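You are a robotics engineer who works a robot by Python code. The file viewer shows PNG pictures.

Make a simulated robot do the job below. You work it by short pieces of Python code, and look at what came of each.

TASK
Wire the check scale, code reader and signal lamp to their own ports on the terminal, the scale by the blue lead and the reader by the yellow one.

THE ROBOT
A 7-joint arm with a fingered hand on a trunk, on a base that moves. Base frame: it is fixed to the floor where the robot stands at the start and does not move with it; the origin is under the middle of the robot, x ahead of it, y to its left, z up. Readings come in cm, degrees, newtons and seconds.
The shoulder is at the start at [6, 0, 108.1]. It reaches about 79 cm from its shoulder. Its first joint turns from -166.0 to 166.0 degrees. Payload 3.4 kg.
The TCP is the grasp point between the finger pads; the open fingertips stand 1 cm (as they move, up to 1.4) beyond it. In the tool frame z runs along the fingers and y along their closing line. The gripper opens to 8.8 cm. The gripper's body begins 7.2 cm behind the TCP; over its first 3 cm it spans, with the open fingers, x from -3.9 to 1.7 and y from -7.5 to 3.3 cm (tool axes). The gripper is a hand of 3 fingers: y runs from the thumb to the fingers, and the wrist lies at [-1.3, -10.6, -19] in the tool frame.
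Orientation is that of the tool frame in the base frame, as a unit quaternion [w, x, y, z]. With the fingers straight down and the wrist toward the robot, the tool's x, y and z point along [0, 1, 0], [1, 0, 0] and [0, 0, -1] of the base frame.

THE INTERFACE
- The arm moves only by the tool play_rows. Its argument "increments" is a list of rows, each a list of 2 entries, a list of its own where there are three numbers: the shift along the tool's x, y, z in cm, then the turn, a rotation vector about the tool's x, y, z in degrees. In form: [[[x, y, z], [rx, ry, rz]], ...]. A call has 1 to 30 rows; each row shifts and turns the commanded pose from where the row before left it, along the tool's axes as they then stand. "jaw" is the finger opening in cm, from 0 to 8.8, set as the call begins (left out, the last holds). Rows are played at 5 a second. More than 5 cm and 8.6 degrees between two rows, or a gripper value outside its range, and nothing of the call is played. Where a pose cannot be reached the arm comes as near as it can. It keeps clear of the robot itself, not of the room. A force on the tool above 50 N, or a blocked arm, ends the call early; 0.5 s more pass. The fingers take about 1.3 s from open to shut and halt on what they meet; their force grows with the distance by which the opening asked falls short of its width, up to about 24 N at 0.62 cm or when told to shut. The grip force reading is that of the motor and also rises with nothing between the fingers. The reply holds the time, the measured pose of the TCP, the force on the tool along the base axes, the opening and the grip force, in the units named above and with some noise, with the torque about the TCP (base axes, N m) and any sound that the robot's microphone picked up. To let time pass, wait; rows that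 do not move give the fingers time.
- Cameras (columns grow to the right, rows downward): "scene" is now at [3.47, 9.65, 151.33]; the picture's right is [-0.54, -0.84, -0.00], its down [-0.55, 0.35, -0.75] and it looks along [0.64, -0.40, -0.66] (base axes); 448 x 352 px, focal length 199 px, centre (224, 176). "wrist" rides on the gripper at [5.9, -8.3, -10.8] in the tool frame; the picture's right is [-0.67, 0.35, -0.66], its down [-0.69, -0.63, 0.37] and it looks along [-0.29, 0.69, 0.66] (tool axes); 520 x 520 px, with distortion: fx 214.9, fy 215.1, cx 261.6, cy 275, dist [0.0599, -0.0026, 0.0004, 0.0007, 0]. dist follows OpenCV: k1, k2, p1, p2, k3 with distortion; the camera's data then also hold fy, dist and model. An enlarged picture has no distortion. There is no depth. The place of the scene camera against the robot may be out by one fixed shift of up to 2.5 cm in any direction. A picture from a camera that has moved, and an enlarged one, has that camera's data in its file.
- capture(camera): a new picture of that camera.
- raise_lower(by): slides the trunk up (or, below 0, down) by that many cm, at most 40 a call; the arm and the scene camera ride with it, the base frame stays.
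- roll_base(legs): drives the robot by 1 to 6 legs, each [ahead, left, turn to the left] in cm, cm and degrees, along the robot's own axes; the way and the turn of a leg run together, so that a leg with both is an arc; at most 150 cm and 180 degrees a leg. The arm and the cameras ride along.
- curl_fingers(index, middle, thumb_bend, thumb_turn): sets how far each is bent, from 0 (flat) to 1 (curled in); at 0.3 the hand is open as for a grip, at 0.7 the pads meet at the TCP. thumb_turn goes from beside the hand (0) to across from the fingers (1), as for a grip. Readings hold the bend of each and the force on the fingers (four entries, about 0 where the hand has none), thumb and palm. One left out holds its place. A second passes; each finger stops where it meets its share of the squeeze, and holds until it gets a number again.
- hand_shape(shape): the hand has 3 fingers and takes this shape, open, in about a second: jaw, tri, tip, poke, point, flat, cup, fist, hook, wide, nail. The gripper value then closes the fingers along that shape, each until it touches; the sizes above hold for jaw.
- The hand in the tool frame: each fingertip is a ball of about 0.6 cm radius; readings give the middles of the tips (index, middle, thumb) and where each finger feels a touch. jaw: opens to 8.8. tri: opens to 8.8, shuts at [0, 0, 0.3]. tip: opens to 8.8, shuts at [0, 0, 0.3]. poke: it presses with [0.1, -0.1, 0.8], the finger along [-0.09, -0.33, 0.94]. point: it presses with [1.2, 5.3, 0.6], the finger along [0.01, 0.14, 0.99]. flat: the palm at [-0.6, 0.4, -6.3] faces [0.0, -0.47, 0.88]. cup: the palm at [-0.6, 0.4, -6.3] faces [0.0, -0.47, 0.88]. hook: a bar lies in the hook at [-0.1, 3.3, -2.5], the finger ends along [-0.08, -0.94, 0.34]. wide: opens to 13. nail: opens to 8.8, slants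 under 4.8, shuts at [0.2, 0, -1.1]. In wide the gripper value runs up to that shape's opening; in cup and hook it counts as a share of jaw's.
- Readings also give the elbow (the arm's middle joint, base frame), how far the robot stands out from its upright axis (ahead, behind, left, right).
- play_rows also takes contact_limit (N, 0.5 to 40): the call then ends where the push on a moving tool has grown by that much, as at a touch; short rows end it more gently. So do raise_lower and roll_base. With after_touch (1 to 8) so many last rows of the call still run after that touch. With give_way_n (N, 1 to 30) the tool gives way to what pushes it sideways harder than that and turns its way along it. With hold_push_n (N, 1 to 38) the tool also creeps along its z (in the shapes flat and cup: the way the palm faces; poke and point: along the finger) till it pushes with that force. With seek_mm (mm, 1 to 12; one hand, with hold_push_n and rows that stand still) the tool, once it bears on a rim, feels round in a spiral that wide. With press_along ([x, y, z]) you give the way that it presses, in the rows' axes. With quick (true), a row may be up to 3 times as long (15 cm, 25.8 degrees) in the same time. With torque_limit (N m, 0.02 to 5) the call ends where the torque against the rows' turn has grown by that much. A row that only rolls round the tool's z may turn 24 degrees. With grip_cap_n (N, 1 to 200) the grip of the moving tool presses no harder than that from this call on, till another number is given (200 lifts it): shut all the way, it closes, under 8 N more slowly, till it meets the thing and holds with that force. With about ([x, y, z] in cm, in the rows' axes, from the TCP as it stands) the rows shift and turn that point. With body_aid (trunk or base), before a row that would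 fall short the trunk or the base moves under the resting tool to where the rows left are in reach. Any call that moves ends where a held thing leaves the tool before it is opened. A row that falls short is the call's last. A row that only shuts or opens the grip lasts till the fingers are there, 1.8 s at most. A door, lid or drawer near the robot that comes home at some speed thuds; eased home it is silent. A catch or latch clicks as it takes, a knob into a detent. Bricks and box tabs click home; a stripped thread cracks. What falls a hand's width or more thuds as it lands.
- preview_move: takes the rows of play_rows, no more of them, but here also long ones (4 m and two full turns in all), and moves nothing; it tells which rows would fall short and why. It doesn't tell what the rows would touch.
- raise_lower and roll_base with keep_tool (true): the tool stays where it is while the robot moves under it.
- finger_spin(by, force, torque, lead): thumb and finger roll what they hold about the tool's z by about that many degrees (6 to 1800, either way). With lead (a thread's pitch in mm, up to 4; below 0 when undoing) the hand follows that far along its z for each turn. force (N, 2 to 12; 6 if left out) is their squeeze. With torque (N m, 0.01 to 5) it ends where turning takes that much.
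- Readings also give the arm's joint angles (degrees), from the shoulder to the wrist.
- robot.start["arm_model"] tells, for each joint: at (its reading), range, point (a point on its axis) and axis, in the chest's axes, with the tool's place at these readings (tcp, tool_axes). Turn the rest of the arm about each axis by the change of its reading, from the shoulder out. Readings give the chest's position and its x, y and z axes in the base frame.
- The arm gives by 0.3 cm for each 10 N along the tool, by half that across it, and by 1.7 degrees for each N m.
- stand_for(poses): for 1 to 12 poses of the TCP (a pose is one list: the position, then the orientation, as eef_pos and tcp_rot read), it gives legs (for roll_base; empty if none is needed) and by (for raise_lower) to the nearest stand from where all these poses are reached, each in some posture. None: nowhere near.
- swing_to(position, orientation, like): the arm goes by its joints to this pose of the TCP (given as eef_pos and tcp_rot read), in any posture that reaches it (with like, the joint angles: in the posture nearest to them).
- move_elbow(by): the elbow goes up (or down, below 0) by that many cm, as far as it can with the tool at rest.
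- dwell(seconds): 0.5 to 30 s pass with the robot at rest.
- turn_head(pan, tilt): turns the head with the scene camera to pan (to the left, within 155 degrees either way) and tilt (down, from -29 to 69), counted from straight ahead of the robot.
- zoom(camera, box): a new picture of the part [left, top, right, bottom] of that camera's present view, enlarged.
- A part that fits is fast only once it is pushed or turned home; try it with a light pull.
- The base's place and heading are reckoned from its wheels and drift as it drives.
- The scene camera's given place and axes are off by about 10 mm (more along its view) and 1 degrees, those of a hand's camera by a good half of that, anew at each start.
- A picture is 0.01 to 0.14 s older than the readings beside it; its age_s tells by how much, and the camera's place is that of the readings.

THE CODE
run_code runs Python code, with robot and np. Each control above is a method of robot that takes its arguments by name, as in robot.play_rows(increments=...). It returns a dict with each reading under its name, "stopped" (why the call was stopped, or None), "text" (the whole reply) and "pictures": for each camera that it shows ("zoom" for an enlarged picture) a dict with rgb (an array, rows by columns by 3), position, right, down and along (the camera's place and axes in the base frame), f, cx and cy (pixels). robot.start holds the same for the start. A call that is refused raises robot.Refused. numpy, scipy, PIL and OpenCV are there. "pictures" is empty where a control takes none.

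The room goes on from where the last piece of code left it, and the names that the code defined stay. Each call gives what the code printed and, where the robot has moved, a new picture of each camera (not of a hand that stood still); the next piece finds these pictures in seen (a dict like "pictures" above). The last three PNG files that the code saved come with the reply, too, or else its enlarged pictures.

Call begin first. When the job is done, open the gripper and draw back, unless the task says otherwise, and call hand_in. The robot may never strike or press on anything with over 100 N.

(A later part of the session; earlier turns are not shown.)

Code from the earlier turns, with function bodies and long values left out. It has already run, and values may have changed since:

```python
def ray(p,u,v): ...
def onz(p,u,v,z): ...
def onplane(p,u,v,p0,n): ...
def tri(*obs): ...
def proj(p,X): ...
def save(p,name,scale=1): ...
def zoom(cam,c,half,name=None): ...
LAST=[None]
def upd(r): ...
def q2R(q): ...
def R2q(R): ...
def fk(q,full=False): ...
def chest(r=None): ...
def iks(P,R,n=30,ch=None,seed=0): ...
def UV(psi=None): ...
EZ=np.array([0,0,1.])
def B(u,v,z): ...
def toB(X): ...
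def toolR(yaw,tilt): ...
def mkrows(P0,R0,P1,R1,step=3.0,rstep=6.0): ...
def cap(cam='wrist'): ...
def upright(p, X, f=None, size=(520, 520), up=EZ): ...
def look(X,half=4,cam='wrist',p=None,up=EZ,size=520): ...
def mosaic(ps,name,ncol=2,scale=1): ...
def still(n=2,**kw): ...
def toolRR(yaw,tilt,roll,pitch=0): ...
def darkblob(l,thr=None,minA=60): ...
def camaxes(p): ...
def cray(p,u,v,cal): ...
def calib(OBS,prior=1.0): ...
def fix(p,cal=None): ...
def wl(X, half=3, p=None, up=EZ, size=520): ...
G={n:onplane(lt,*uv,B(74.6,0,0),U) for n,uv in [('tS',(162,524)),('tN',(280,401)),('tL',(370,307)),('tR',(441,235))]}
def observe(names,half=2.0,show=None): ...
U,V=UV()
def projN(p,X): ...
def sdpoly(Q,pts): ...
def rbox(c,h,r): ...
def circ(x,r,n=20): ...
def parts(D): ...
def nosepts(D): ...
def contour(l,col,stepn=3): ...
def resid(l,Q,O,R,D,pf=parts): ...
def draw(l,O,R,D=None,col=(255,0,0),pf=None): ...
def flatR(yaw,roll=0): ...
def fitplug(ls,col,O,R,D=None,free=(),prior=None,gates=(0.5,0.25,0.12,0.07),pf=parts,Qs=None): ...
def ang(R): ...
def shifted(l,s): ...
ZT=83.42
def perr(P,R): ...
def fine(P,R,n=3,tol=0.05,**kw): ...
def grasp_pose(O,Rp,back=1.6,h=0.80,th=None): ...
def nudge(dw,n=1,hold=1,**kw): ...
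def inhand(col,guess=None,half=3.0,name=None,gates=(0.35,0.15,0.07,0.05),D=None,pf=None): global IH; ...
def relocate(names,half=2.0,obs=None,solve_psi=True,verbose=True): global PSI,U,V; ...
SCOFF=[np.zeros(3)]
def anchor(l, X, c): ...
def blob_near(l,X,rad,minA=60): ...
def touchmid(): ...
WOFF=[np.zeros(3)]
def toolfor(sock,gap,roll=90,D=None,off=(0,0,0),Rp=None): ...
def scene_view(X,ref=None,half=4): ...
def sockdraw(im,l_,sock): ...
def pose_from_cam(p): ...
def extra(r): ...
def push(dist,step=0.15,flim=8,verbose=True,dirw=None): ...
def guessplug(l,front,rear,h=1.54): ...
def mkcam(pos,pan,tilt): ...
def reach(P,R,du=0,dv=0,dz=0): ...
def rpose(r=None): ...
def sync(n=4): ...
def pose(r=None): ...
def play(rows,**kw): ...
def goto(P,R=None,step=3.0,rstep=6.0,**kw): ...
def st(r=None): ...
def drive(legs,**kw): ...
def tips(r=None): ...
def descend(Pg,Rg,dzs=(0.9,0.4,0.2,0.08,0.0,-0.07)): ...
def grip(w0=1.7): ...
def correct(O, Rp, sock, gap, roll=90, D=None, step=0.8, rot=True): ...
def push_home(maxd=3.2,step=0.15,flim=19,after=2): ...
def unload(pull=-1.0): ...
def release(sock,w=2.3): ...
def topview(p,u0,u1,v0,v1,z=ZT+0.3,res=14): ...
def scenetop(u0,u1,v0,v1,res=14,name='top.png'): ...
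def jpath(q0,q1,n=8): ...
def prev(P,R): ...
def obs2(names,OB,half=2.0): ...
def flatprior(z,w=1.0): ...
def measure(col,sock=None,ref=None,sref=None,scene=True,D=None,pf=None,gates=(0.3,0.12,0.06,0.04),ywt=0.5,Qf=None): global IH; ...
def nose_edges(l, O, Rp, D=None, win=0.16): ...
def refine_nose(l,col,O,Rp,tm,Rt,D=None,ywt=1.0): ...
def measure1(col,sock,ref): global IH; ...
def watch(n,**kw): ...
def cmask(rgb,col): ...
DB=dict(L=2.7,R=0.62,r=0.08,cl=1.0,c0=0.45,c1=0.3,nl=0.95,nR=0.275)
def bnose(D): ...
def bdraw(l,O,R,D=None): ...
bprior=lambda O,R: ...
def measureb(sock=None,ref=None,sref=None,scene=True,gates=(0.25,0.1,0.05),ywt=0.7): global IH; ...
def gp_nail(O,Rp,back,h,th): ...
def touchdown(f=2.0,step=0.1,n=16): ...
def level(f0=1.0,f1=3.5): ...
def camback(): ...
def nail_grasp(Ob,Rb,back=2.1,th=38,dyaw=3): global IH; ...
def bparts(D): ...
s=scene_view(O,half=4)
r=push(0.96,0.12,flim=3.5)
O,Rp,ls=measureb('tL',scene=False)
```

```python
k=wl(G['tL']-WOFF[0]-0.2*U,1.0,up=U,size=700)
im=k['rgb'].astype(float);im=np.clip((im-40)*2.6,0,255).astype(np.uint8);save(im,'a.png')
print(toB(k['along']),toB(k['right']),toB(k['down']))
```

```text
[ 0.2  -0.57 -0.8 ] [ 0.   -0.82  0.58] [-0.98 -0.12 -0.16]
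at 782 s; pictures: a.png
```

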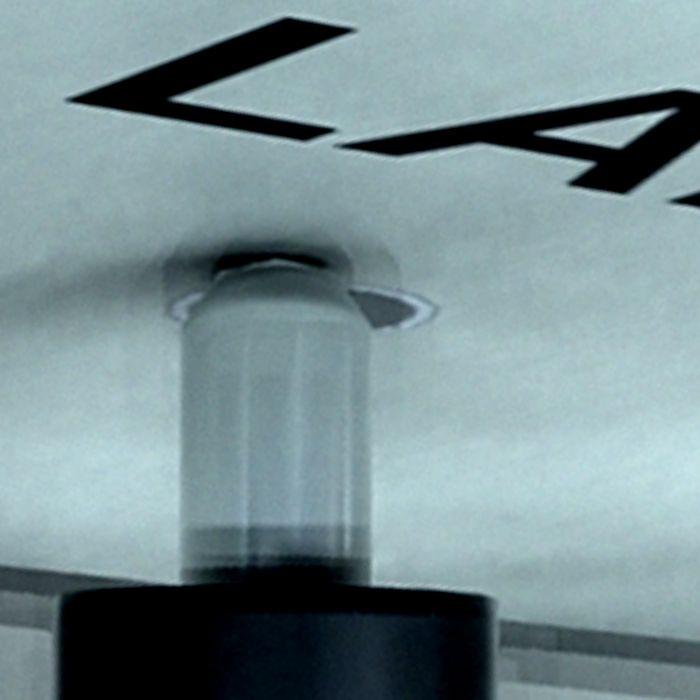

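```python
def peek(name='a.png',sock='tL',half=1.0):
    k=wl(G[sock]-WOFF[0]-0.3*U,half,up=U,size=600)
    im=k['rgb'].astype(float);g=np.percentile(im,85);im=np.clip((im-0.3*g)*230/(0.7*g),0,255).astype(np.uint8)
    if name: save(im,name)
    c=fix(cap())['position'];print('camera to face',round((G[sock]-WOFF[0]-c)@U,2));return im
nudge(-0.35*U,1);nudge(B(0,-0.33,-0.35),1,hold=2)
a=peek(None)
r=push(0.72,0.12,flim=3.5);print(r['fingertips'])
b=peek(None);mosaic([a,b],'a.png')
```

```text
camera to face 3.44
0.12 [ 72.32 -58.47  87.43] [ 0.5   0.21 -0.27] [0.03, 0.0, 0.0] 8.3 8.2 0.45 72.3 []
0.24 [ 72.44 -58.47  87.43] [-0.83  0.13 -0.37] [0.02, -0.01, -0.01] 7.9 7.5 0.48 72.0 []
0.36 [ 72.56 -58.47  87.43] [-2.88 -0.6  -0.45] [-0.01, -0.04, 0.01] 8.2 7.5 0.48 71.5 []
0.48 [ 72.68 -58.47  87.43] [-3.44 -0.4  -0.47] [-0.02, -0.02, 0.04] 8.4 7.6 0.48 71.2 []
0.6 [ 72.8  -58.47  87.43] [-4.08  0.83  0.2 ] [0.01, -0.03, 0.03] 9.0 9.3 0.52 70.8 []
[[0.26, 0.7, -0.95], [-0.69, -0.2, -4.92], [0.17, -1.37, -1.11]]
camera to face 2.98
at 787 s; pictures: scene, wrist, a.png
```

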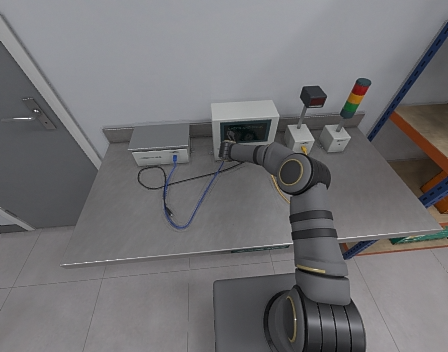

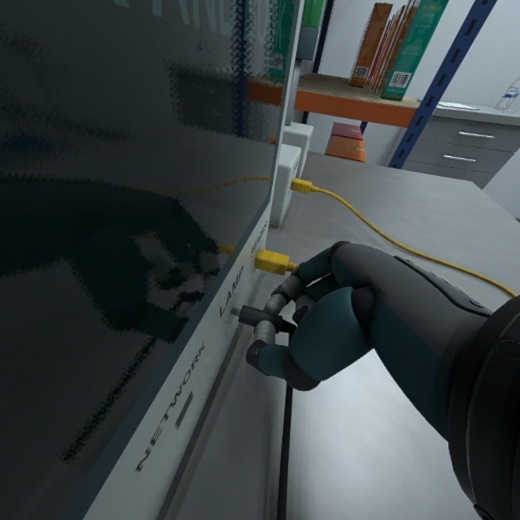

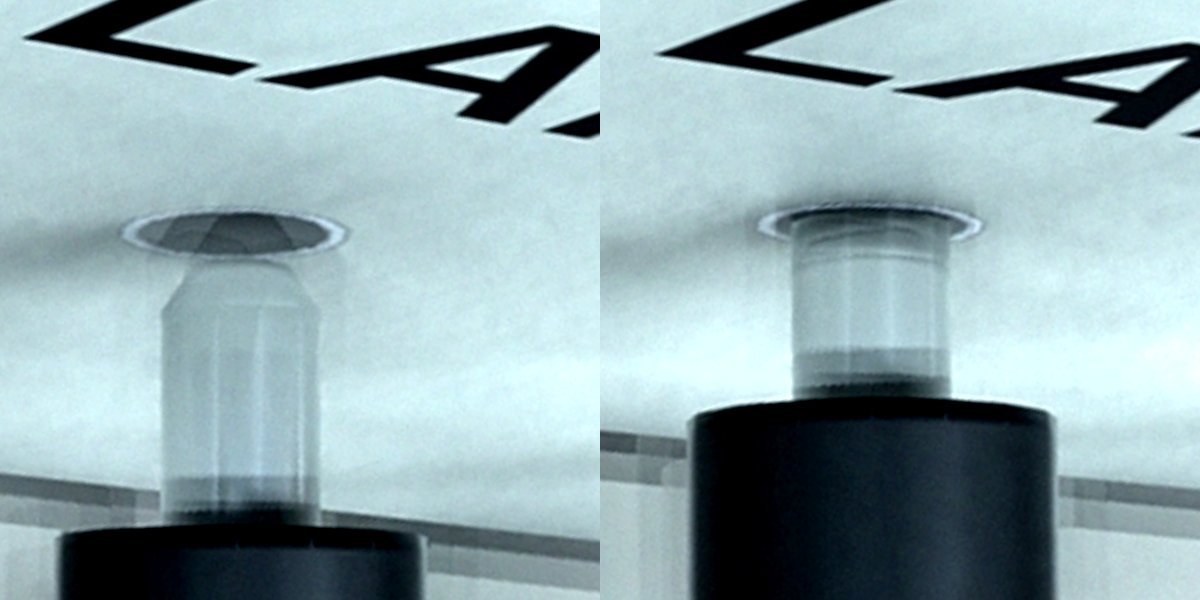

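```python
r=push(0.36,0.12,flim=7);print(r['fingertips'])
a=peek(None)
r=still(4,grip_cap_n=15);print(r['fingertips'],r['finger forces'],r['mean force'])
def push_home(maxd=3.2,step=0.15,flim=19,after=2,tlim=0.2):
    tot=0;snap=None
    while tot<maxd:
        r=nudge(U*step,hold=2);tot+=step
        F=toB(np.array(r['mean force']));ex=extra(r)
        print(round(tot,2),toB(rpose()[0]),F,r['torque'],r['finger forces'][0],r['finger forces'][4],r['fingertips'][0],r['fingertips'][2],ex)
        if snap is not None: snap+=1
        elif any('snap' in e or 'click' in e for e in ex): snap=0
        if (snap is not None and snap>=after) or -F[0]>flim or r['stopped'] or np.linalg.norm(r['torque'])>tlim: break
    return snap is not None
ok=push_home(maxd=1.2,step=0.12,flim=14,after=2,tlim=0.3);print(ok)
b=peek(None);mosaic([a,b],'a.png')
```

```text
0.12 [ 72.92 -58.47  87.43] [-5.36  0.52 -0.34] [0.03, -0.05, 0.04] 8.9 9.6 0.53 70.6 []
0.24 [ 73.04 -58.47  87.43] [-6.57  0.39  0.28] [0.02, -0.07, 0.06] 9.0 9.2 0.54 69.9 []
0.36 [ 73.16 -58.47  87.43] [-6.68  0.84  0.03] [0.0, -0.04, 0.03] 8.9 9.4 0.55 69.6 []
[[0.26, 0.7, -0.95], [-0.69, -0.2, -4.92], [0.17, -1.37, -1.11]]
camera to face 2.68
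[[0.4, 0.57, -0.98], [-0.69, -0.2, -4.92], [0.26, -1.2, -1.26]] [14.1, 0.1, 0.1, 0.0, 14.3, 0.0] [-7.25, 1.41, 0.07]
0.12 [ 72.85 -58.46  87.67] [-8.8   0.09 -0.19] [-0.03, -0.08, 0.0] 14.2 14.2 [0.4, 0.57, -0.98] [0.26, -1.2, -1.26] []
0.24 [ 72.97 -58.49  87.75] [-9.31 -0.02  0.22] [-0.02, -0.08, 0.05] 14.3 13.9 [0.4, 0.57, -0.98] [0.26, -1.2, -1.26] []
0.36 [ 73.04 -58.53  87.68] [-10.81  -0.42  -0.3 ] [0.0, -0.12, 0.01] 14.5 14.2 [0.4, 0.57, -0.98] [0.26, -1.2, -1.26] []
0.48 [ 73.31 -58.46  87.79] [-10.32   0.16   0.17] [-0.03, -0.07, 0.04] 14.3 14.3 [0.4, 0.57, -0.98] [0.31, -1.14, -1.26] []
0.6 [ 73.46 -58.44  87.66] [-8.86  0.93  0.07] [0.01, -0.06, 0.02] 14.2 14.6 [0.4, 0.57, -0.98] [0.31, -1.14, -1.26] ['heard: snap']
0.72 [ 73.58 -58.47  87.73] [-9.24  0.67  0.12] [0.01, -0.06, 0.04] 14.2 14.6 [0.4, 0.57, -0.98] [0.31, -1.14, -1.26] []
0.84 [ 73.59 -58.45  87.74] [-11.96   1.63  -0.15] [-0.01, -0.06, 0.03] 14.6 15.2 [0.4, 0.57, -0.98] [0.31, -1.14, -1.26] []
True
camera to face 1.94
at 795 s; pictures: scene, wrist, a.png
```

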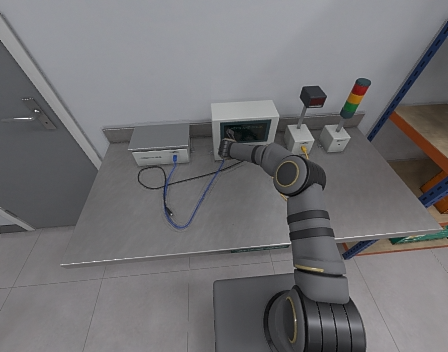

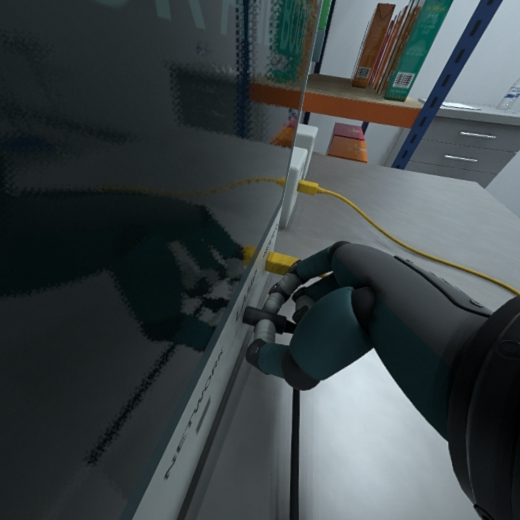

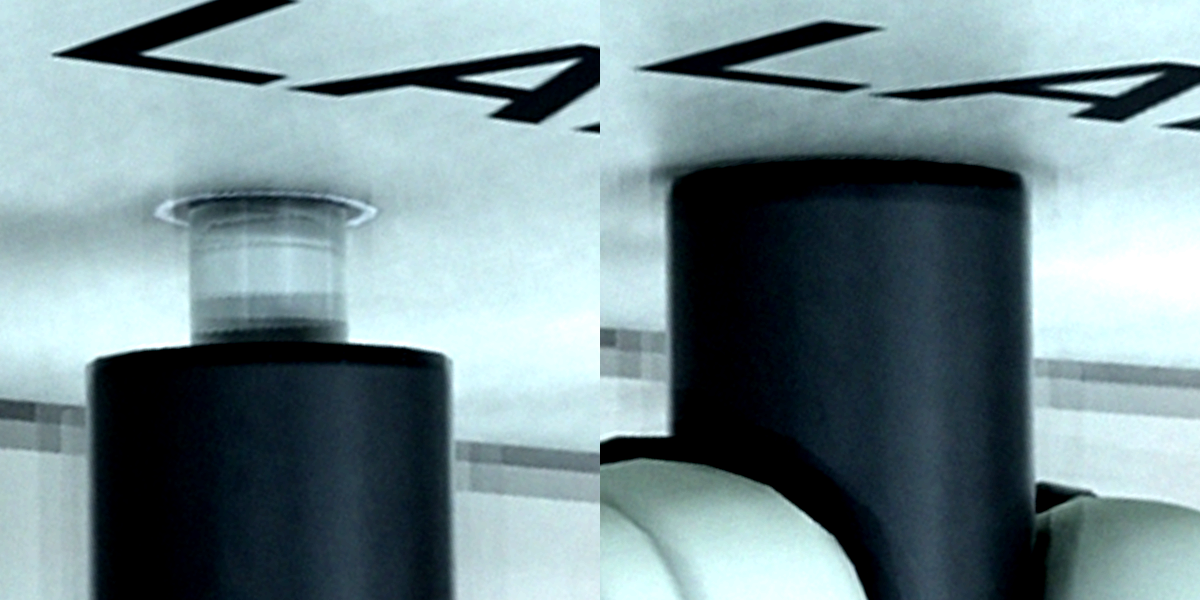

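```python
unload()
r=still(6,jaw=2.6);print(r['finger forces'],r['mean force'],r.get('touch'))
P,R=pose();r=nudge(-3*R[:,2],5,contact_limit=4);print(r['finger forces'])
a=wl(G['tL']-1.2*U,3,up=U,size=600)
nudge(B(-3,0,6),4)
goto(B(58,-62,99),toolR(45,15));goto(B(56,-66,100),toolR(80,0));st()
save(a,'a.png')
z=scenetop(33,82,-66,10,res=12)
```

```text
back [-10.21   0.73   0.78] []
 back [-5.57  0.59  1.05] []
 back [-3.48  0.14  1.18] []
 back [0.09 0.43 1.12] []
[0.0, 1.1, 0.0, 0.0, 0.1, 0.1] [-0.19, 0.37, 0.92] [None, [-1.01, -0.05, -2.05], None]
[0.1, 0.0, 0.1, 0.0, 0.0, 0.0]
t 808.3 B [ 56.07 -66.01 100.27] F [0.5, 0.0, 0.3] w 2.59 q [85.6, 34.2, 86.2, 116.4, 114.7, -35.5, -134.8] elb [ 16.37 -72.06 129.3 ] stop None []
at 808 s; pictures: scene, wrist, a.png, top.png
```

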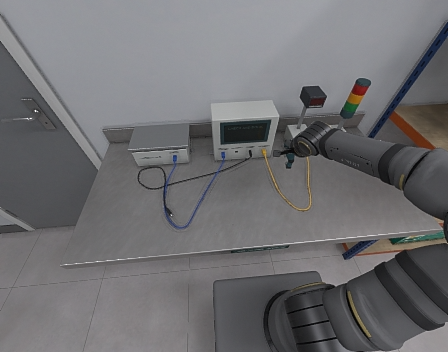

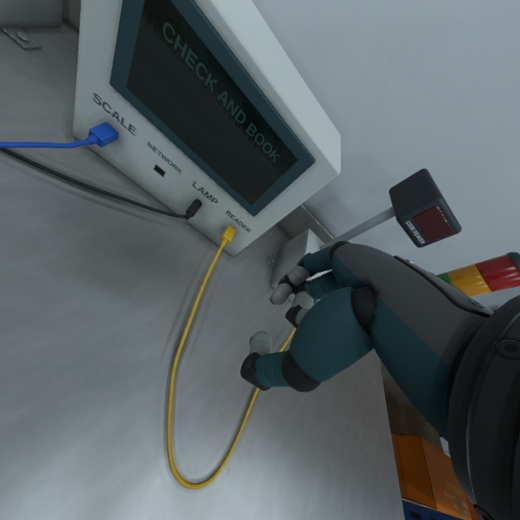

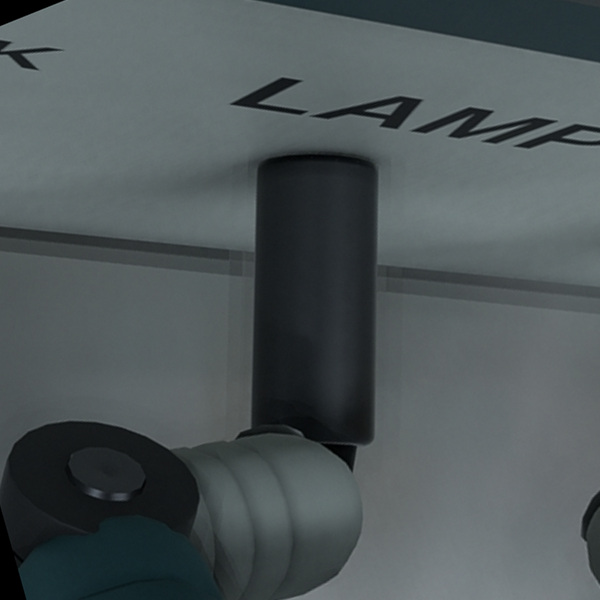

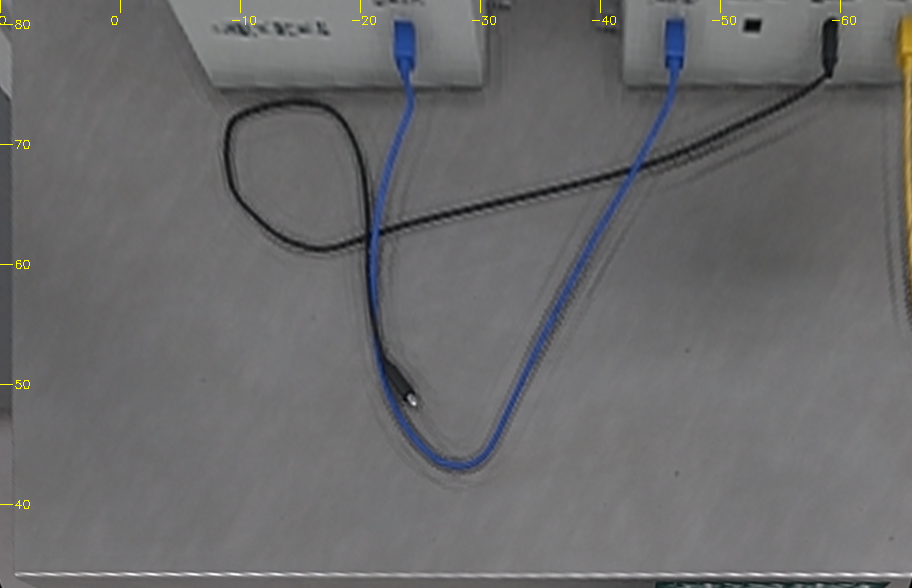

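```python
goto(B(54,-58,99),toolR(60,0))
drive([[-2,26,0]]);st()
goto(B(57,-30,97),toolR(75,0));still(2);st()
lw=wl(B(57,-21,85),10,up=U,size=700)
goto(B(52,-28,91),toolR(45,0));still(2);st()
la=wl(B(50.5,-23,84),4.5,up=U,size=700)
mosaic([lw,la],'a.png')
```

```text
base [1.09, -31.19, -5.9] [  4.19 -30.79 107.77] None []
t 812.9 B [ 52.14 -31.4   99.25] F [0.2, 0.8, 0.3] w 2.59 q [67.2, 16.2, 79.6, 121.9, 115.0, -41.7, -96.4] elb [ 16.4  -37.17 132.61] stop None []
t 814.7 B [ 56.95 -30.02  96.99] F [-0.4, 0.4, 0.8] w 2.59 q [54.8, 31.1, 69.1, 113.5, 103.8, -39.4, -106.5] elb [ 20.97 -41.   129.32] stop None []
t 816.8 B [ 52.21 -28.03  91.03] F [-0.7, 0.7, 0.8] w 2.59 q [34.9, 31.9, 57.1, 120.0, 97.1, -56.9, -61.7] elb [ 24.63 -37.49 128.89] stop None []
at 817 s; pictures: scene, wrist, a.png
```

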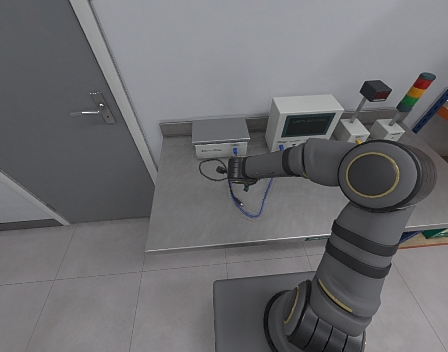

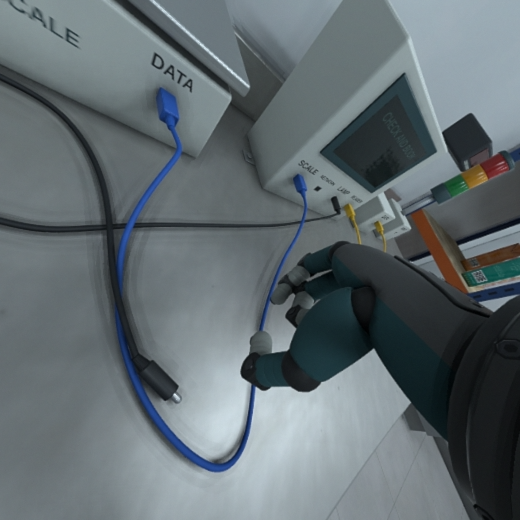

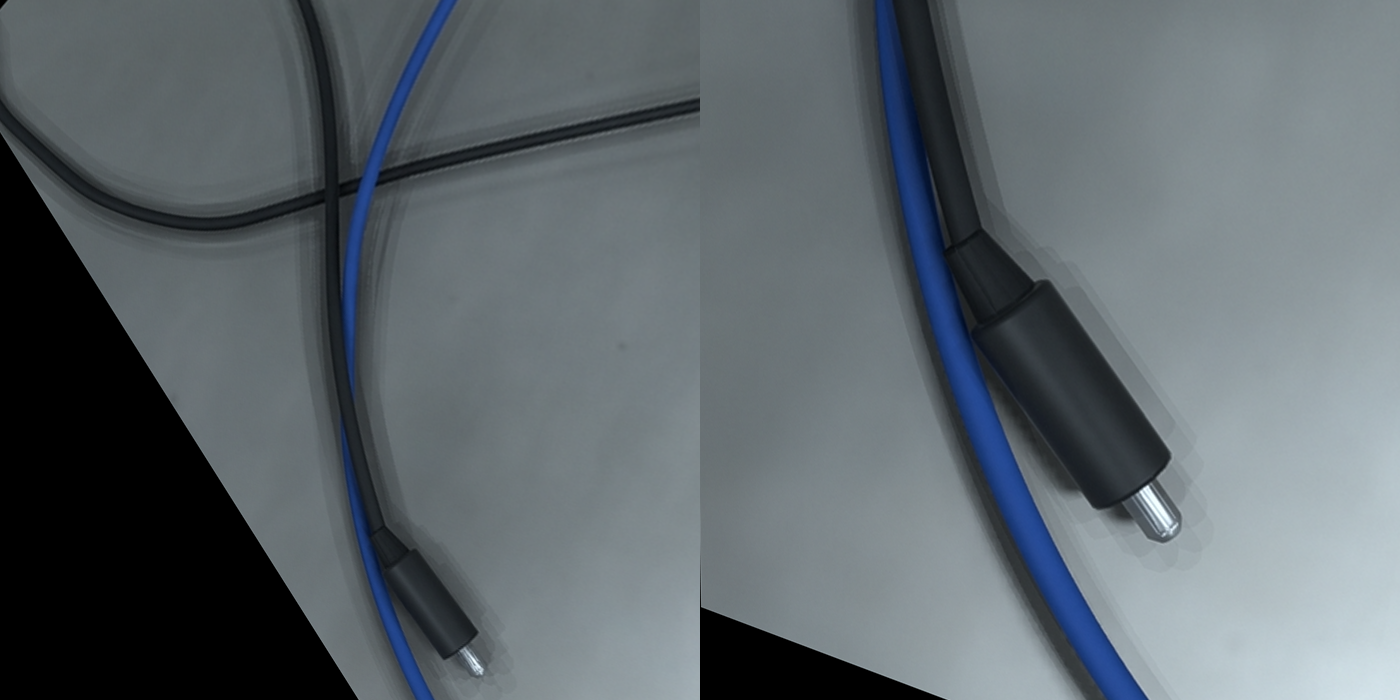

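```python
O0=onz(la,435,487,ZT+0.62);Or=onz(la,310,305,ZT+0.62);d=toB(O0-Or);yw=np.degrees(np.arctan2(d[1],d[0]))
Ob,Rb,_,inf=fitplug([la],'black',O0,flatR(yw),D=DB,pf=bparts,prior=bprior,gates=(0.3,0.15,0.08,0.05));print(toB(Ob),ang(Rb),inf)
goto(B(54,-30,96),toolR(35,0))
drive([[-7,12,0]]);
yawb=ang(Rb)[0];Rg=toolR(yawb+180,0)
C=Ob-0.9*Rb[:,0];C[2]=ZT+1.2;Pg=C-Rg@np.array([0.25,0.0,-1.08])
goto(Pg+5*EZ,Rg,jaw=2.4);goto(Pg+1.5*EZ,Rg,step=1);still(2);st()
l2=wl(C,3.2,up=U,size=600)
Ob2,Rb2,_,inf=fitplug([l2],'black',Ob,Rb,D=DB,pf=bparts,prior=bprior,gates=(0.4,0.2,0.1,0.05));print(toB(Ob2),ang(Rb2),inf)
save(bdraw(l2,Ob2,Rb2),'a.png')
```

```text
[ 48.81 -24.09  84.04] [-143.61   -0.06   -1.09] [(153, 0.014)]
base [-4.75, -18.55, -6.0] [ -2.66 -18.54 107.71] None []
t 824.4 B [ 49.39 -23.6   85.02] F [-0.5, -0.5, 0.3] w 2.37 q [32.7, 45.1, 43.8, 108.9, 88.5, -55.0, -59.0] elb [ 21.67 -27.82 124.41] stop None []
[ 49.03 -23.81  84.02] [-144.7     0.21   31.13] [(182, 0.02)]
at 824 s; pictures: scene, wrist, a.png
```

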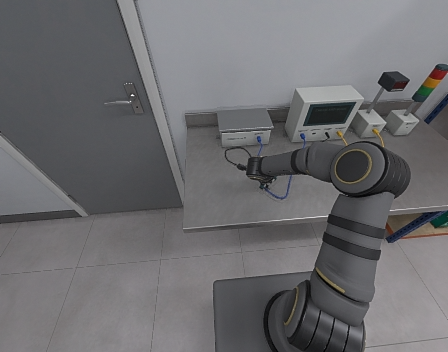

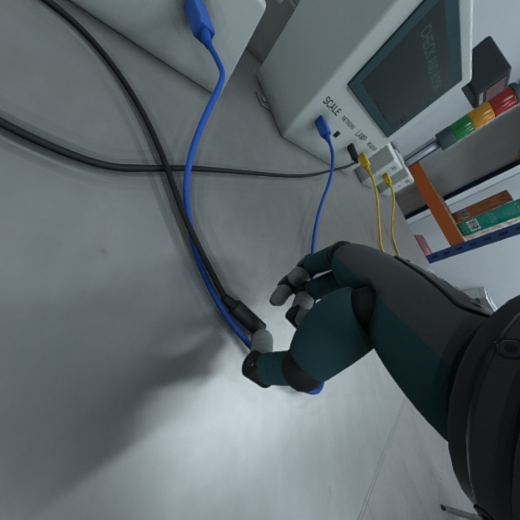

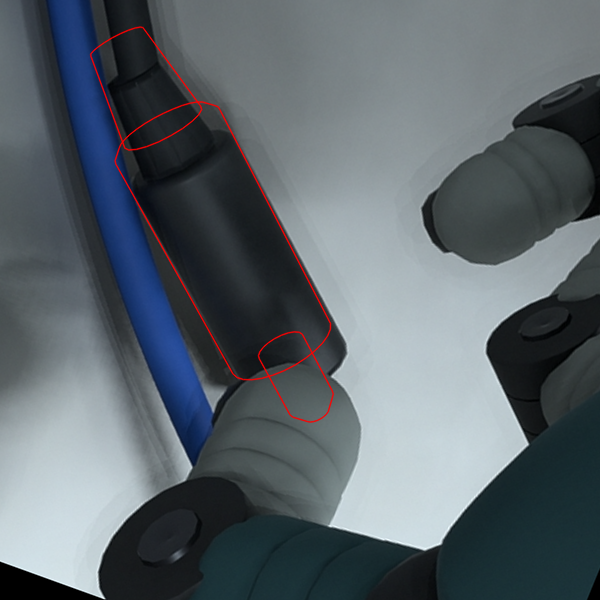

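```python
for dz in (0.7,0.35,0.15,0.0,-0.12,-0.24):
    r=play(mkrows(*pose(),Pg+dz*EZ,Rg,0.6)+[[[0,0,0],[0,0,0]]]*2)
    print(dz,r.get('mean force'),r['finger forces'],tips()[:,2]-ZT,r.get('touch'))
    if max(r['finger forces'])>0.4 or r['stopped'] or r['mean force'][2]>1.5: nudge(0.08*EZ);break
r=still(12,jaw=0,grip_cap_n=2);print('light',r['fingertips'],r['finger forces'],r['mean force'],r.get('touch'))
a=wl(C,3.5,up=U,size=500)
P,R=pose()
r=goto(P+B(1.5,-3.0,0.05),toolR(yawb+180+15,0),step=0.4,rstep=2);r=still(2);print(r['fingertips'],r['finger forces'],extra(r))
b=wl(C+B(1.5,-3,0),3.5,up=U,size=500)
mosaic([a,b],'a.png')
```

```text
0.7 [0.22, 0.16, -0.26] [0.0, 0.1, 0.0, 0.0, 0.0, 0.1] [1.86 4.68 1.79] None
0.35 [0.2, -0.43, -0.05] [0.0, 0.0, 0.0, 0.0, 0.1, 0.0] [1.51 4.33 1.44] None
0.15 [-0.17, 0.05, -0.12] [0.1, 0.1, 0.0, 0.0, 0.0, 0.0] [1.44 4.26 1.37] None
0.0 [-0.46, 0.03, -0.08] [0.0, 0.0, 0.0, 0.1, 0.0, 0.0] [1.09 3.91 1.02] None
-0.12 [0.21, -0.03, 0.11] [0.1, 0.0, 0.1, 0.0, 0.1, 0.1] [1.05 3.87 0.98] None
-0.24 [0.54, 0.27, 1.53] [0.0, 0.0, 0.1, 0.0, 0.1, 0.0] [1.13 3.95 1.21] None
light [[0.35, 0.69, -1.0], [-0.85, -0.3, -4.22], [0.21, -1.26, -1.16]] [3.1, 0.0, 0.0, 0.0, 2.4, 0.0] [0.11, -0.19, 0.76] [[0.31, 0.28, -0.88], None, [0.06, -0.95, -0.82]]
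[[0.35, 0.69, -1.0], [-0.85, -0.3, -4.22], [0.21, -1.26, -1.16]] [2.6, 0.0, 0.0, 0.1, 2.7, 0.0] []
at 836 s; pictures: scene, wrist, a.png
```

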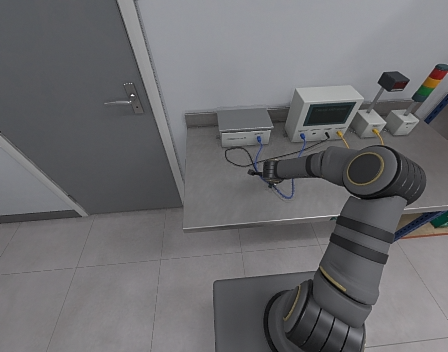

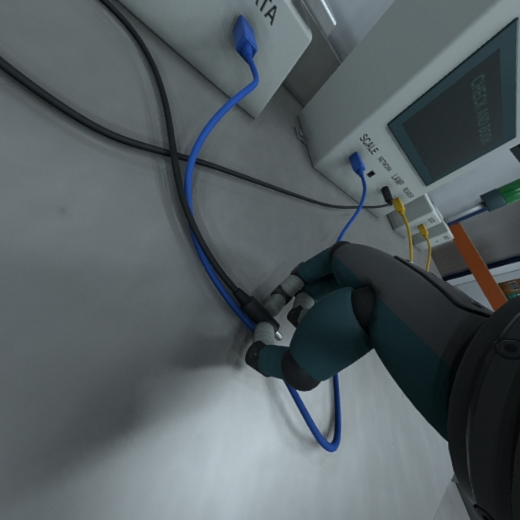

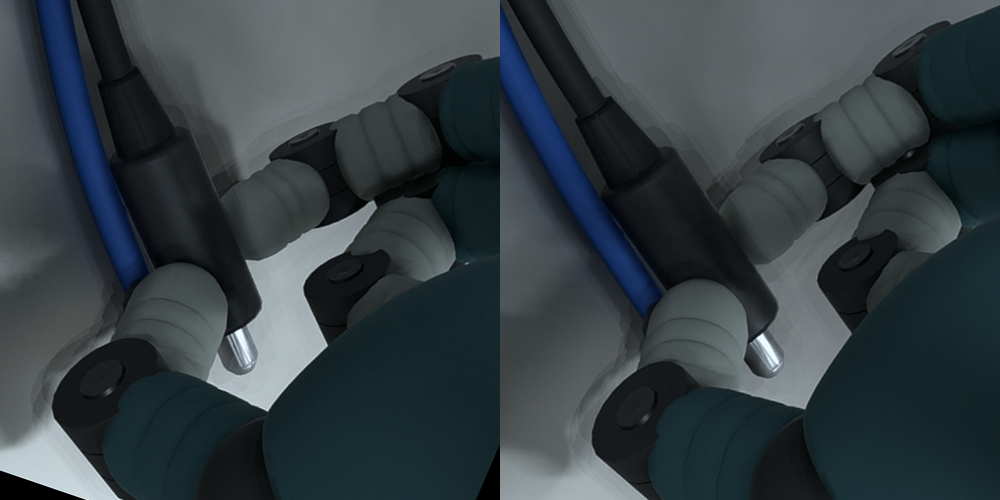

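```python
r=nudge(0.7*EZ,3,hold=2);print(r['fingertips'],r['finger forces'],extra(r))
P,R=pose();a=wl(P+1.1*EZ,3.5,up=U,size=500)
r=goto(P+B(1.5,-2.0,0),step=0.4,rstep=2);r=still(2);print(r['fingertips'],r['finger forces'],extra(r))
P,R=pose();b=wl(P+1.1*EZ,3.5,up=U,size=500)
mosaic([a,b],'a.png')
```

```text
[[0.35, 0.69, -1.0], [-0.85, -0.3, -4.22], [0.21, -1.26, -1.16]] [2.2, 0.1, 0.0, 0.1, 2.5, 0.1] []
[[0.35, 0.69, -1.0], [-0.85, -0.3, -4.22], [0.21, -1.26, -1.16]] [2.3, 0.1, 0.0, 0.0, 2.3, 0.1] []
at 839 s; pictures: scene, wrist, a.png
```

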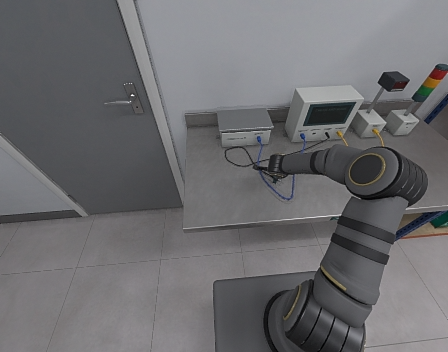

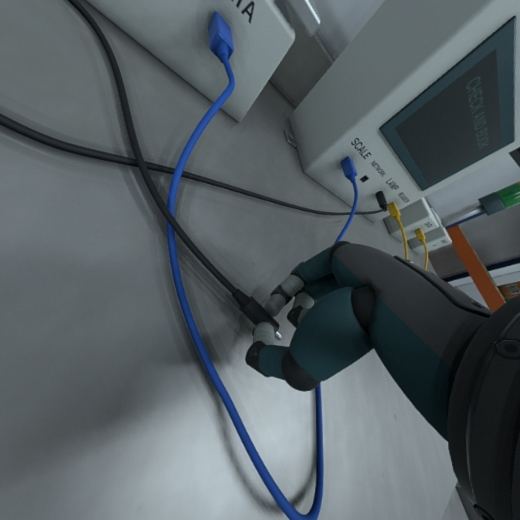

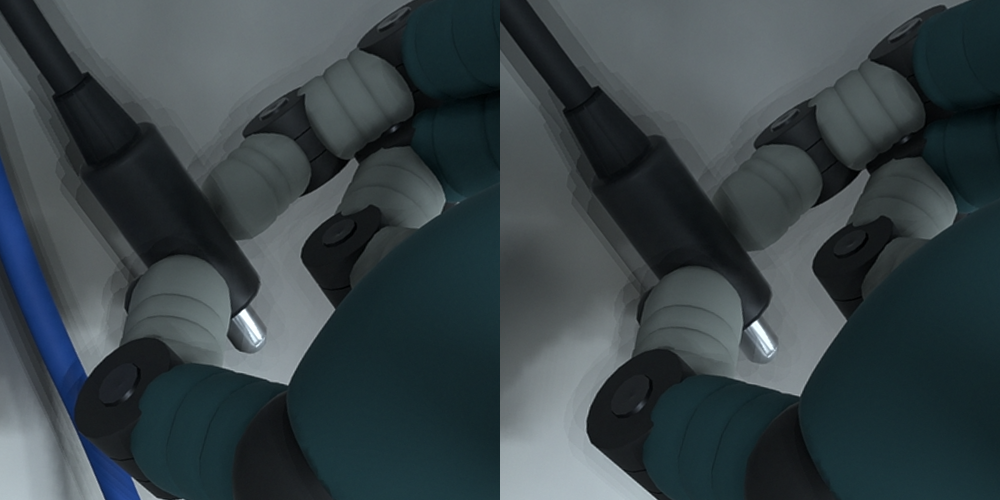

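```python
nudge(-0.55*EZ,2);r=touchdown(1.0,n=5);print(r['mean force'],tips()[:,2]-ZT)
r=still(8,jaw=2.5);print(r['finger forces'])
nudge(1.2*EZ,2);still(2)
P,R=pose();yawb=np.degrees(np.arctan2(*toB(-R[:,0])[[1,0]]))
O0=P+R@np.array([0.25-0.75,-0.28,0]);O0[2]=ZT+0.62
l=wl(O0+1.2*R[:,0],3.2,up=U,size=600);save(bdraw(l,O0,flatR(yawb)),'a.png')
```

```text
[0.03, 0.41, 2.21] [1.1  4.32 1.26]
[0.1, 0.1, 0.0, 0.1, 0.0, 0.0]
at 847 s; pictures: scene, wrist, a.png
```

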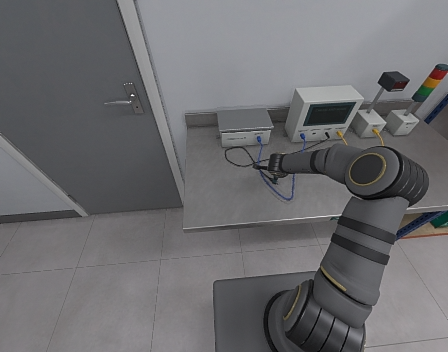

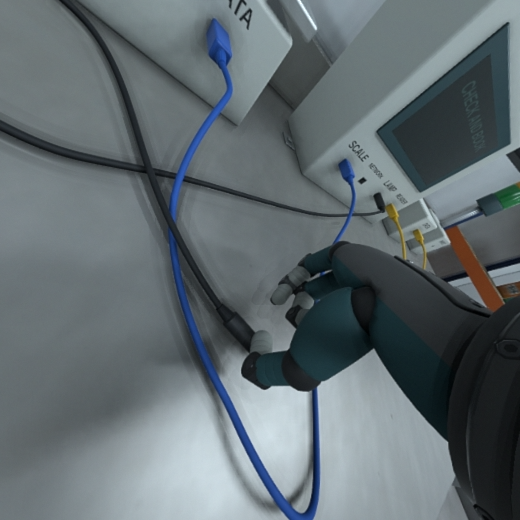

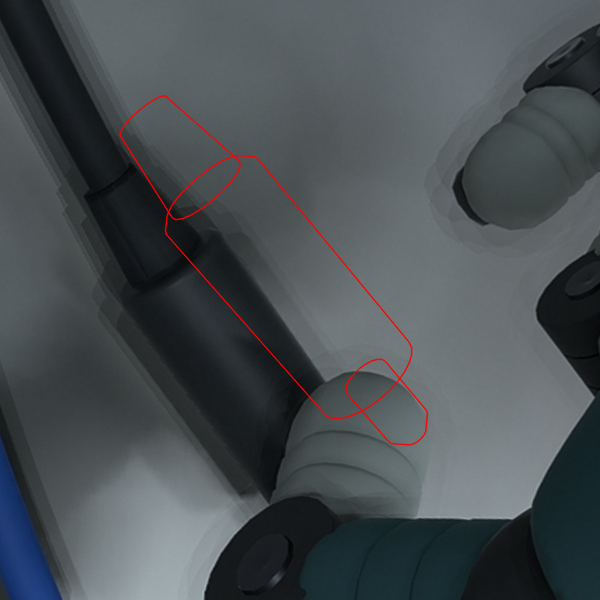

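```python
Or=onz(l,168,270,ZT+0.62);Om=onz(l,270,420,ZT+0.62);d=Om-Or;d/=np.linalg.norm(d);O0=Or+2.8*d;yw=np.degrees(np.arctan2(*toB(d)[[1,0]]))
nudge(2*EZ,2);nudge(B(-0.5,-4.5,0),3);still(2)
l=wl(O0-1.2*d,3.5,up=U,size=600)
Ob,Rb,_,inf=fitplug([l],'black',O0,flatR(yw),D=DB,pf=bparts,prior=bprior,gates=(0.3,0.15,0.08,0.05));print(toB(Ob),ang(Rb),inf)
save(bdraw(l,Ob,Rb),'a.png')
```

```text
[ 50.7  -28.25  84.05] [-135.67   -0.17    2.81] [(126, 0.019)]
at 849 s; pictures: scene, wrist, a.png
```

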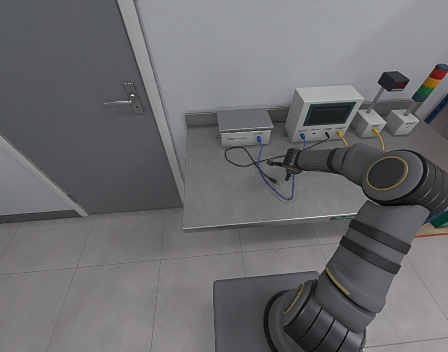

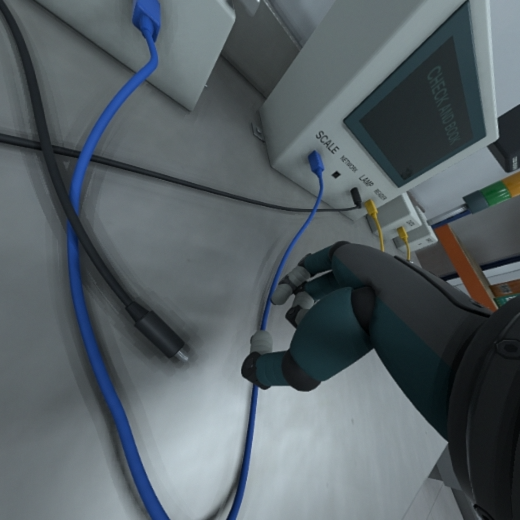

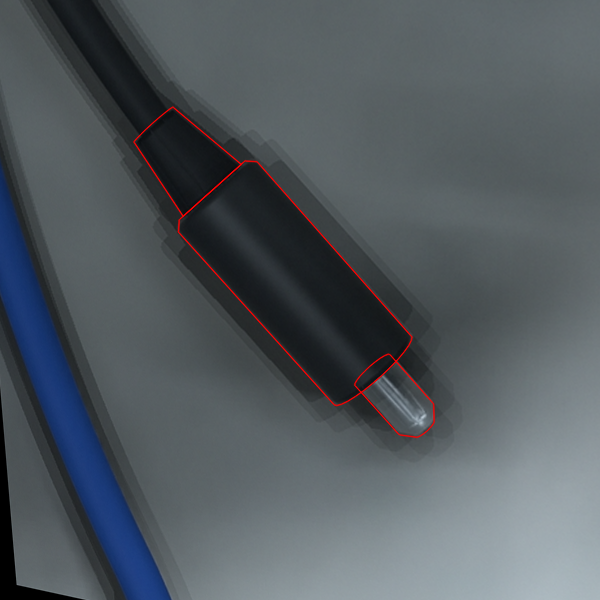

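```python
yawb=ang(Rb)[0];Rg=toolR(yawb+180,0)
C=Ob-1.5*Rb[:,0];C[2]=ZT+0.62;Pg=C-Rg@np.array([0.25,-0.1,-1.08])
goto(Pg+3*EZ,Rg,jaw=2.1);goto(Pg+1.4*EZ,Rg,step=1)
for dz in (0.9,0.6,0.4,0.28,0.18,0.1,0.02):
    r=play(mkrows(*pose(),Pg+dz*EZ,Rg,0.6)+[[[0,0,0],[0,0,0]]]*2)
    print(dz,r.get('mean force'),r['finger forces'],tips()[:,2]-ZT,r.get('touch'))
    if r['stopped'] or r['mean force'][2]>2.5: break
a=wl(C,3.5,up=U,size=500)
r=still(12,jaw=0,grip_cap_n=1.5);print('light',r['fingertips'],r['finger forces'],r['mean force'],tips()[:,2]-ZT)
for i in range(6):
    if r['mean force'][2]>3.5: break
    r=nudge(-0.08*EZ,hold=2);print(r['finger forces'],r['mean force'],tips()[:,2]-ZT)
r=still(8,grip_cap_n=9);print('firm',r['fingertips'],r['finger forces'],r.get('touch'),r['mean force'],tips()[:,2]-ZT)
nudge(1.5*EZ,4);watch(4)
b=wl(C+1.3*EZ,3.5,up=U,size=500);mosaic([a,b],'a.png')
```

```text
0.9 [0.06, -0.05, -0.02] [0.0, 0.0, 0.1, 0.0, 0.0, 0.0] [1.54 4.49 1.73] None
0.6 [-0.22, 0.12, -0.44] [0.0, 0.0, 0.1, 0.0, 0.1, 0.1] [1.12 4.07 1.31] None
0.4 [-0.15, 0.12, -0.11] [0.0, 0.0, 0.0, 0.0, 0.0, 0.0] [1.06 4.01 1.25] None
0.28 [0.33, -0.28, -0.11] [0.0, 0.1, 0.0, 0.1, 0.0, 0.0] [0.79 3.74 0.98] None
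0.18 [-0.11, 0.02, -0.05] [0.0, 0.1, 0.1, 0.0, 0.0, 0.0] [0.76 3.71 0.95] None
0.1 [0.68, -0.11, -0.18] [0.0, 0.0, 0.0, 0.0, 0.0, 0.0] [0.76 3.71 0.95] None
0.02 [0.38, -0.37, -0.57] [0.0, 0.1, 0.0, 0.0, 0.0, 0.0] [0.68 3.63 0.87] None
light [[0.29, 0.91, -0.99], [-0.76, -0.32, -4.19], [0.13, -1.3, -1.22]] [2.0, 0.0, 0.0, 0.0, 1.6, 0.1] [-0.11, -0.16, 0.49] [0.63 3.83 0.86]
[3.7, 0.0, 0.1, 0.1, 1.7, 0.1] [0.25, -0.4, 2.09] [0.69 3.79 0.82]
[4.2, 0.1, 0.1, 0.0, 1.7, 0.0] [0.31, -0.5, 3.28] [0.68 3.78 0.81]
[5.4, 0.0, 0.1, 0.1, 2.6, 0.0] [-1.01, -0.7, 4.7] [0.64 3.74 0.78]
firm [[0.29, 0.71, -1.07], [-0.7, -0.16, -4.9], [0.24, -1.26, -1.19]] [11.7, 0.0, 0.0, 0.0, 7.8, 0.0] [[0.35, 0.5, -0.87], None, [0.15, -0.79, -1.14]] [-0.75, -0.68, 4.56] [0.61 4.44 0.73]
865.6 [0.29, 0.79, -0.97] [0.24, -1.26, -1.19] 7.2 0.71
866.1 [0.29, 0.79, -0.97] [0.24, -1.26, -1.19] 7.2 0.71
866.6 [0.29, 0.79, -0.97] [0.24, -1.26, -1.19] 7.2 0.71
867.1 [0.29, 0.79, -0.97] [0.24, -1.26, -1.19] 7.2 0.71
at 867 s; pictures: scene, wrist, a.png
```

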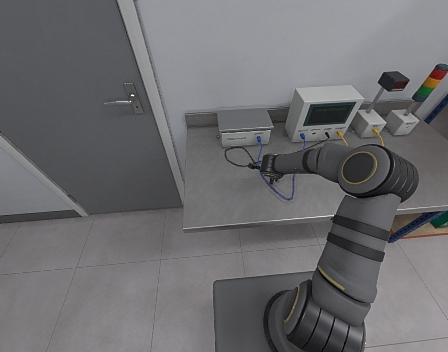

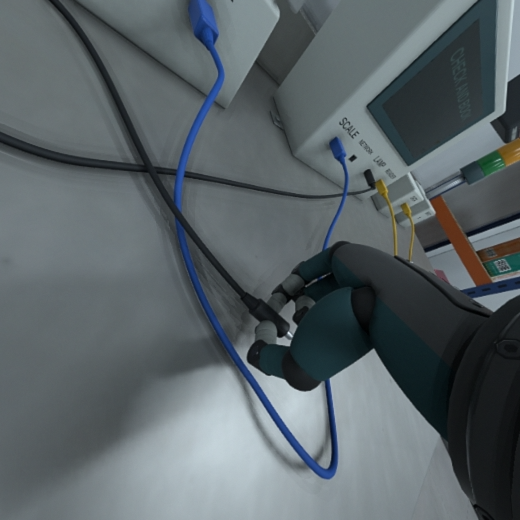

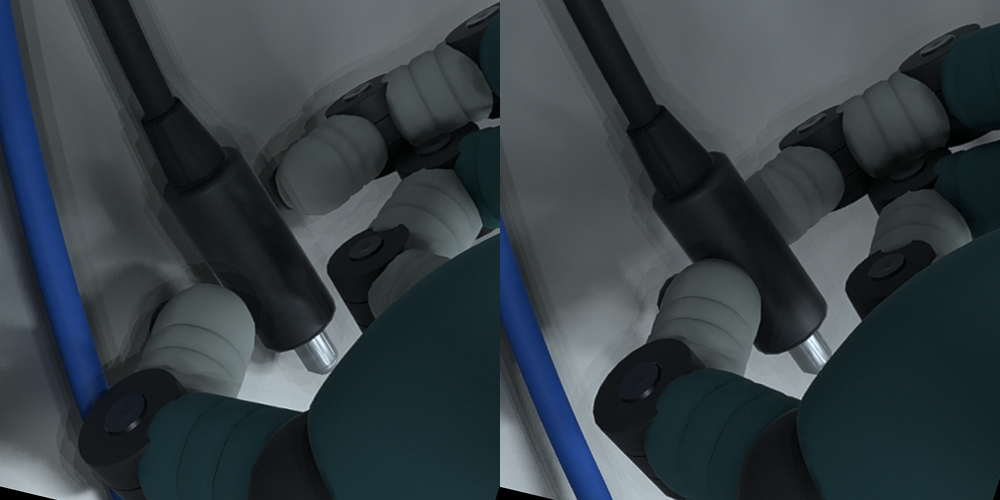

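```python
def carry(u,v_,z,yw,tilt=0,step=0.9):
    r=goto(B(u,v_,z),toolR(yw,tilt),step=step,rstep=3)
    if r['stopped']: return False
    r=still(2);print((u,v_,z),r['mean force'],r['fingertips'][0],r['fingertips'][2],r['finger forces'][0],r['joint angles'])
    return r['finger forces'][0]>2 and np.linalg.norm(r['mean force'])<2.5
v=[]
for w in [(51,-24,90,40),(50,-12,94,20),(48,-1,95,5),(42,3,92,5)]:
    ok=carry(*w);v.append(look(B(58,-15,86)-SCOFF[0],26,cam='scene',size=500))
    if not ok: break
mosaic(v,'a.png')
```

```text
(51, -24, 90) [0.02, -0.32, 0.05] [0.29, 0.79, -0.97] [0.24, -1.26, -1.19] 7.2 [36.1, 39.6, 47.5, 106.4, 95.5, -53.8, -70.8]
(50, -12, 94) [0.29, -0.36, -0.3] [0.5, 0.71, -1.14] [0.24, -1.26, -1.19] 7.6 [14.6, 44.0, 49.5, 90.8, 109.8, -81.0, -55.2]
(48, -1, 95) [-0.02, 0.02, -0.19] [0.31, 0.85, -0.93] [0.36, -1.26, -1.23] 8.0 [-7.2, 54.9, 47.5, 68.2, 116.2, -100.6, -41.2]
(42, 3, 92) [-0.33, -0.2, -0.45] [0.31, 0.85, -0.93] [0.27, -1.2, -1.24] 8.1 [-10.4, 53.9, 49.4, 78.9, 119.6, -98.8, -28.4]
at 881 s; pictures: scene, wrist, a.png
```

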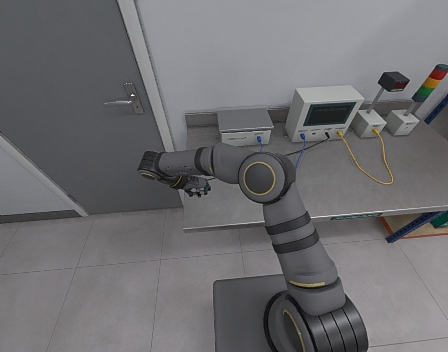

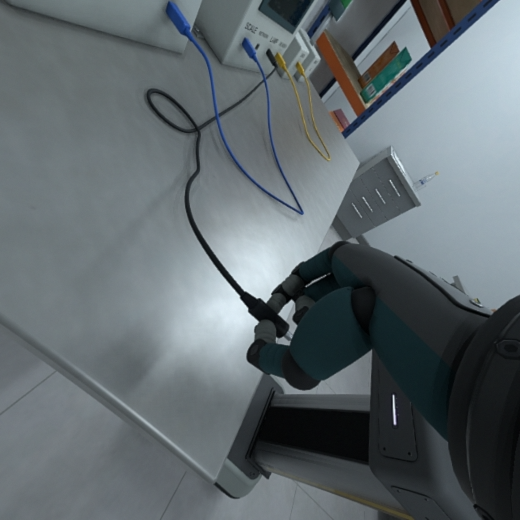

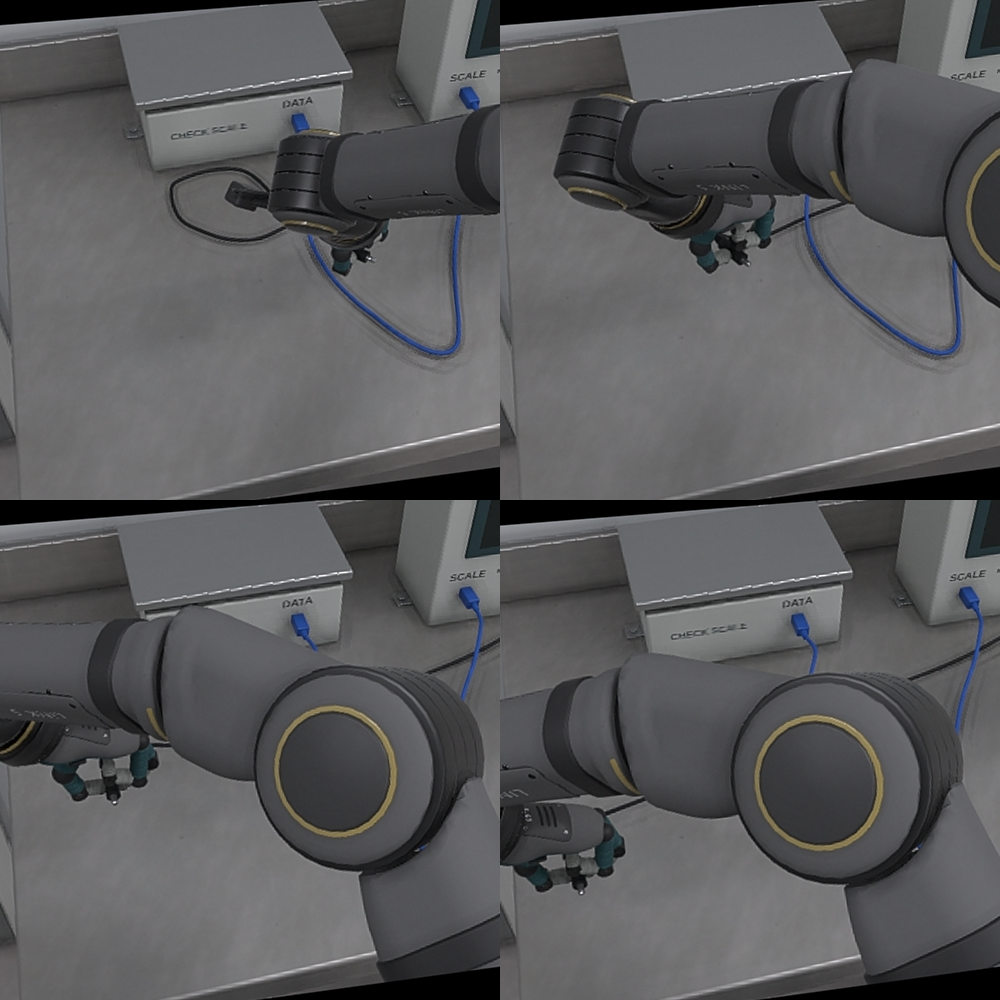

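```python
carry(46,0,98,25)
drive([[10,12,0]],keep_tool=True);st()
v=[]
for w in [(54,0,106,40),(60,0,113,45),(62,2,117,45)]:
    prev(B(*w[:3]),toolR(w[3],0))
    ok=carry(*w);v.append(wl(B(62,-14,88),16,up=U,size=500))
    if not ok: break
mosaic(v,'a.png',3)
```

```text
(46, 0, 98) [0.2, -0.14, -0.18] [0.33, 0.83, -1.03] [0.27, -1.2, -1.24] 8.9 [0.0, 44.8, 55.1, 83.9, 112.5, -93.3, -51.7]
base [6.8, -7.09, -5.9] [  7.56  -6.48 107.9 ] None []
t 888.2 B [45.95  0.13 98.15] F [-0.2, -1.4, -0.8] w 0.62 q [39.9, 8.6, 73.2, 125.3, 130.8, -68.3, -56.2] elb [ 19.39  -7.46 133.4 ] stop None []
['every row is in reach']
(54, 0, 106) [-0.3, -0.12, -0.03] [0.28, 0.79, -1.01] [0.12, -1.13, -1.11] 9.4 [42.8, 12.7, 72.4, 107.4, 127.4, -69.7, -82.1]
['every row is in reach']
(60, 0, 113) [0.15, -0.04, -0.3] [0.24, 0.63, -1.01] [0.16, -1.16, -1.18] 9.0 [31.6, 24.7, 67.4, 84.0, 120.4, -81.0, -95.4]
['every row is in reach']
(62, 2, 117) [0.29, -0.62, -0.13] [0.24, 0.63, -1.01] [0.16, -1.16, -1.18] 9.1 [19.3, 31.0, 63.9, 67.5, 115.6, -90.6, -100.1]
at 899 s; pictures: scene, wrist, a.png
```

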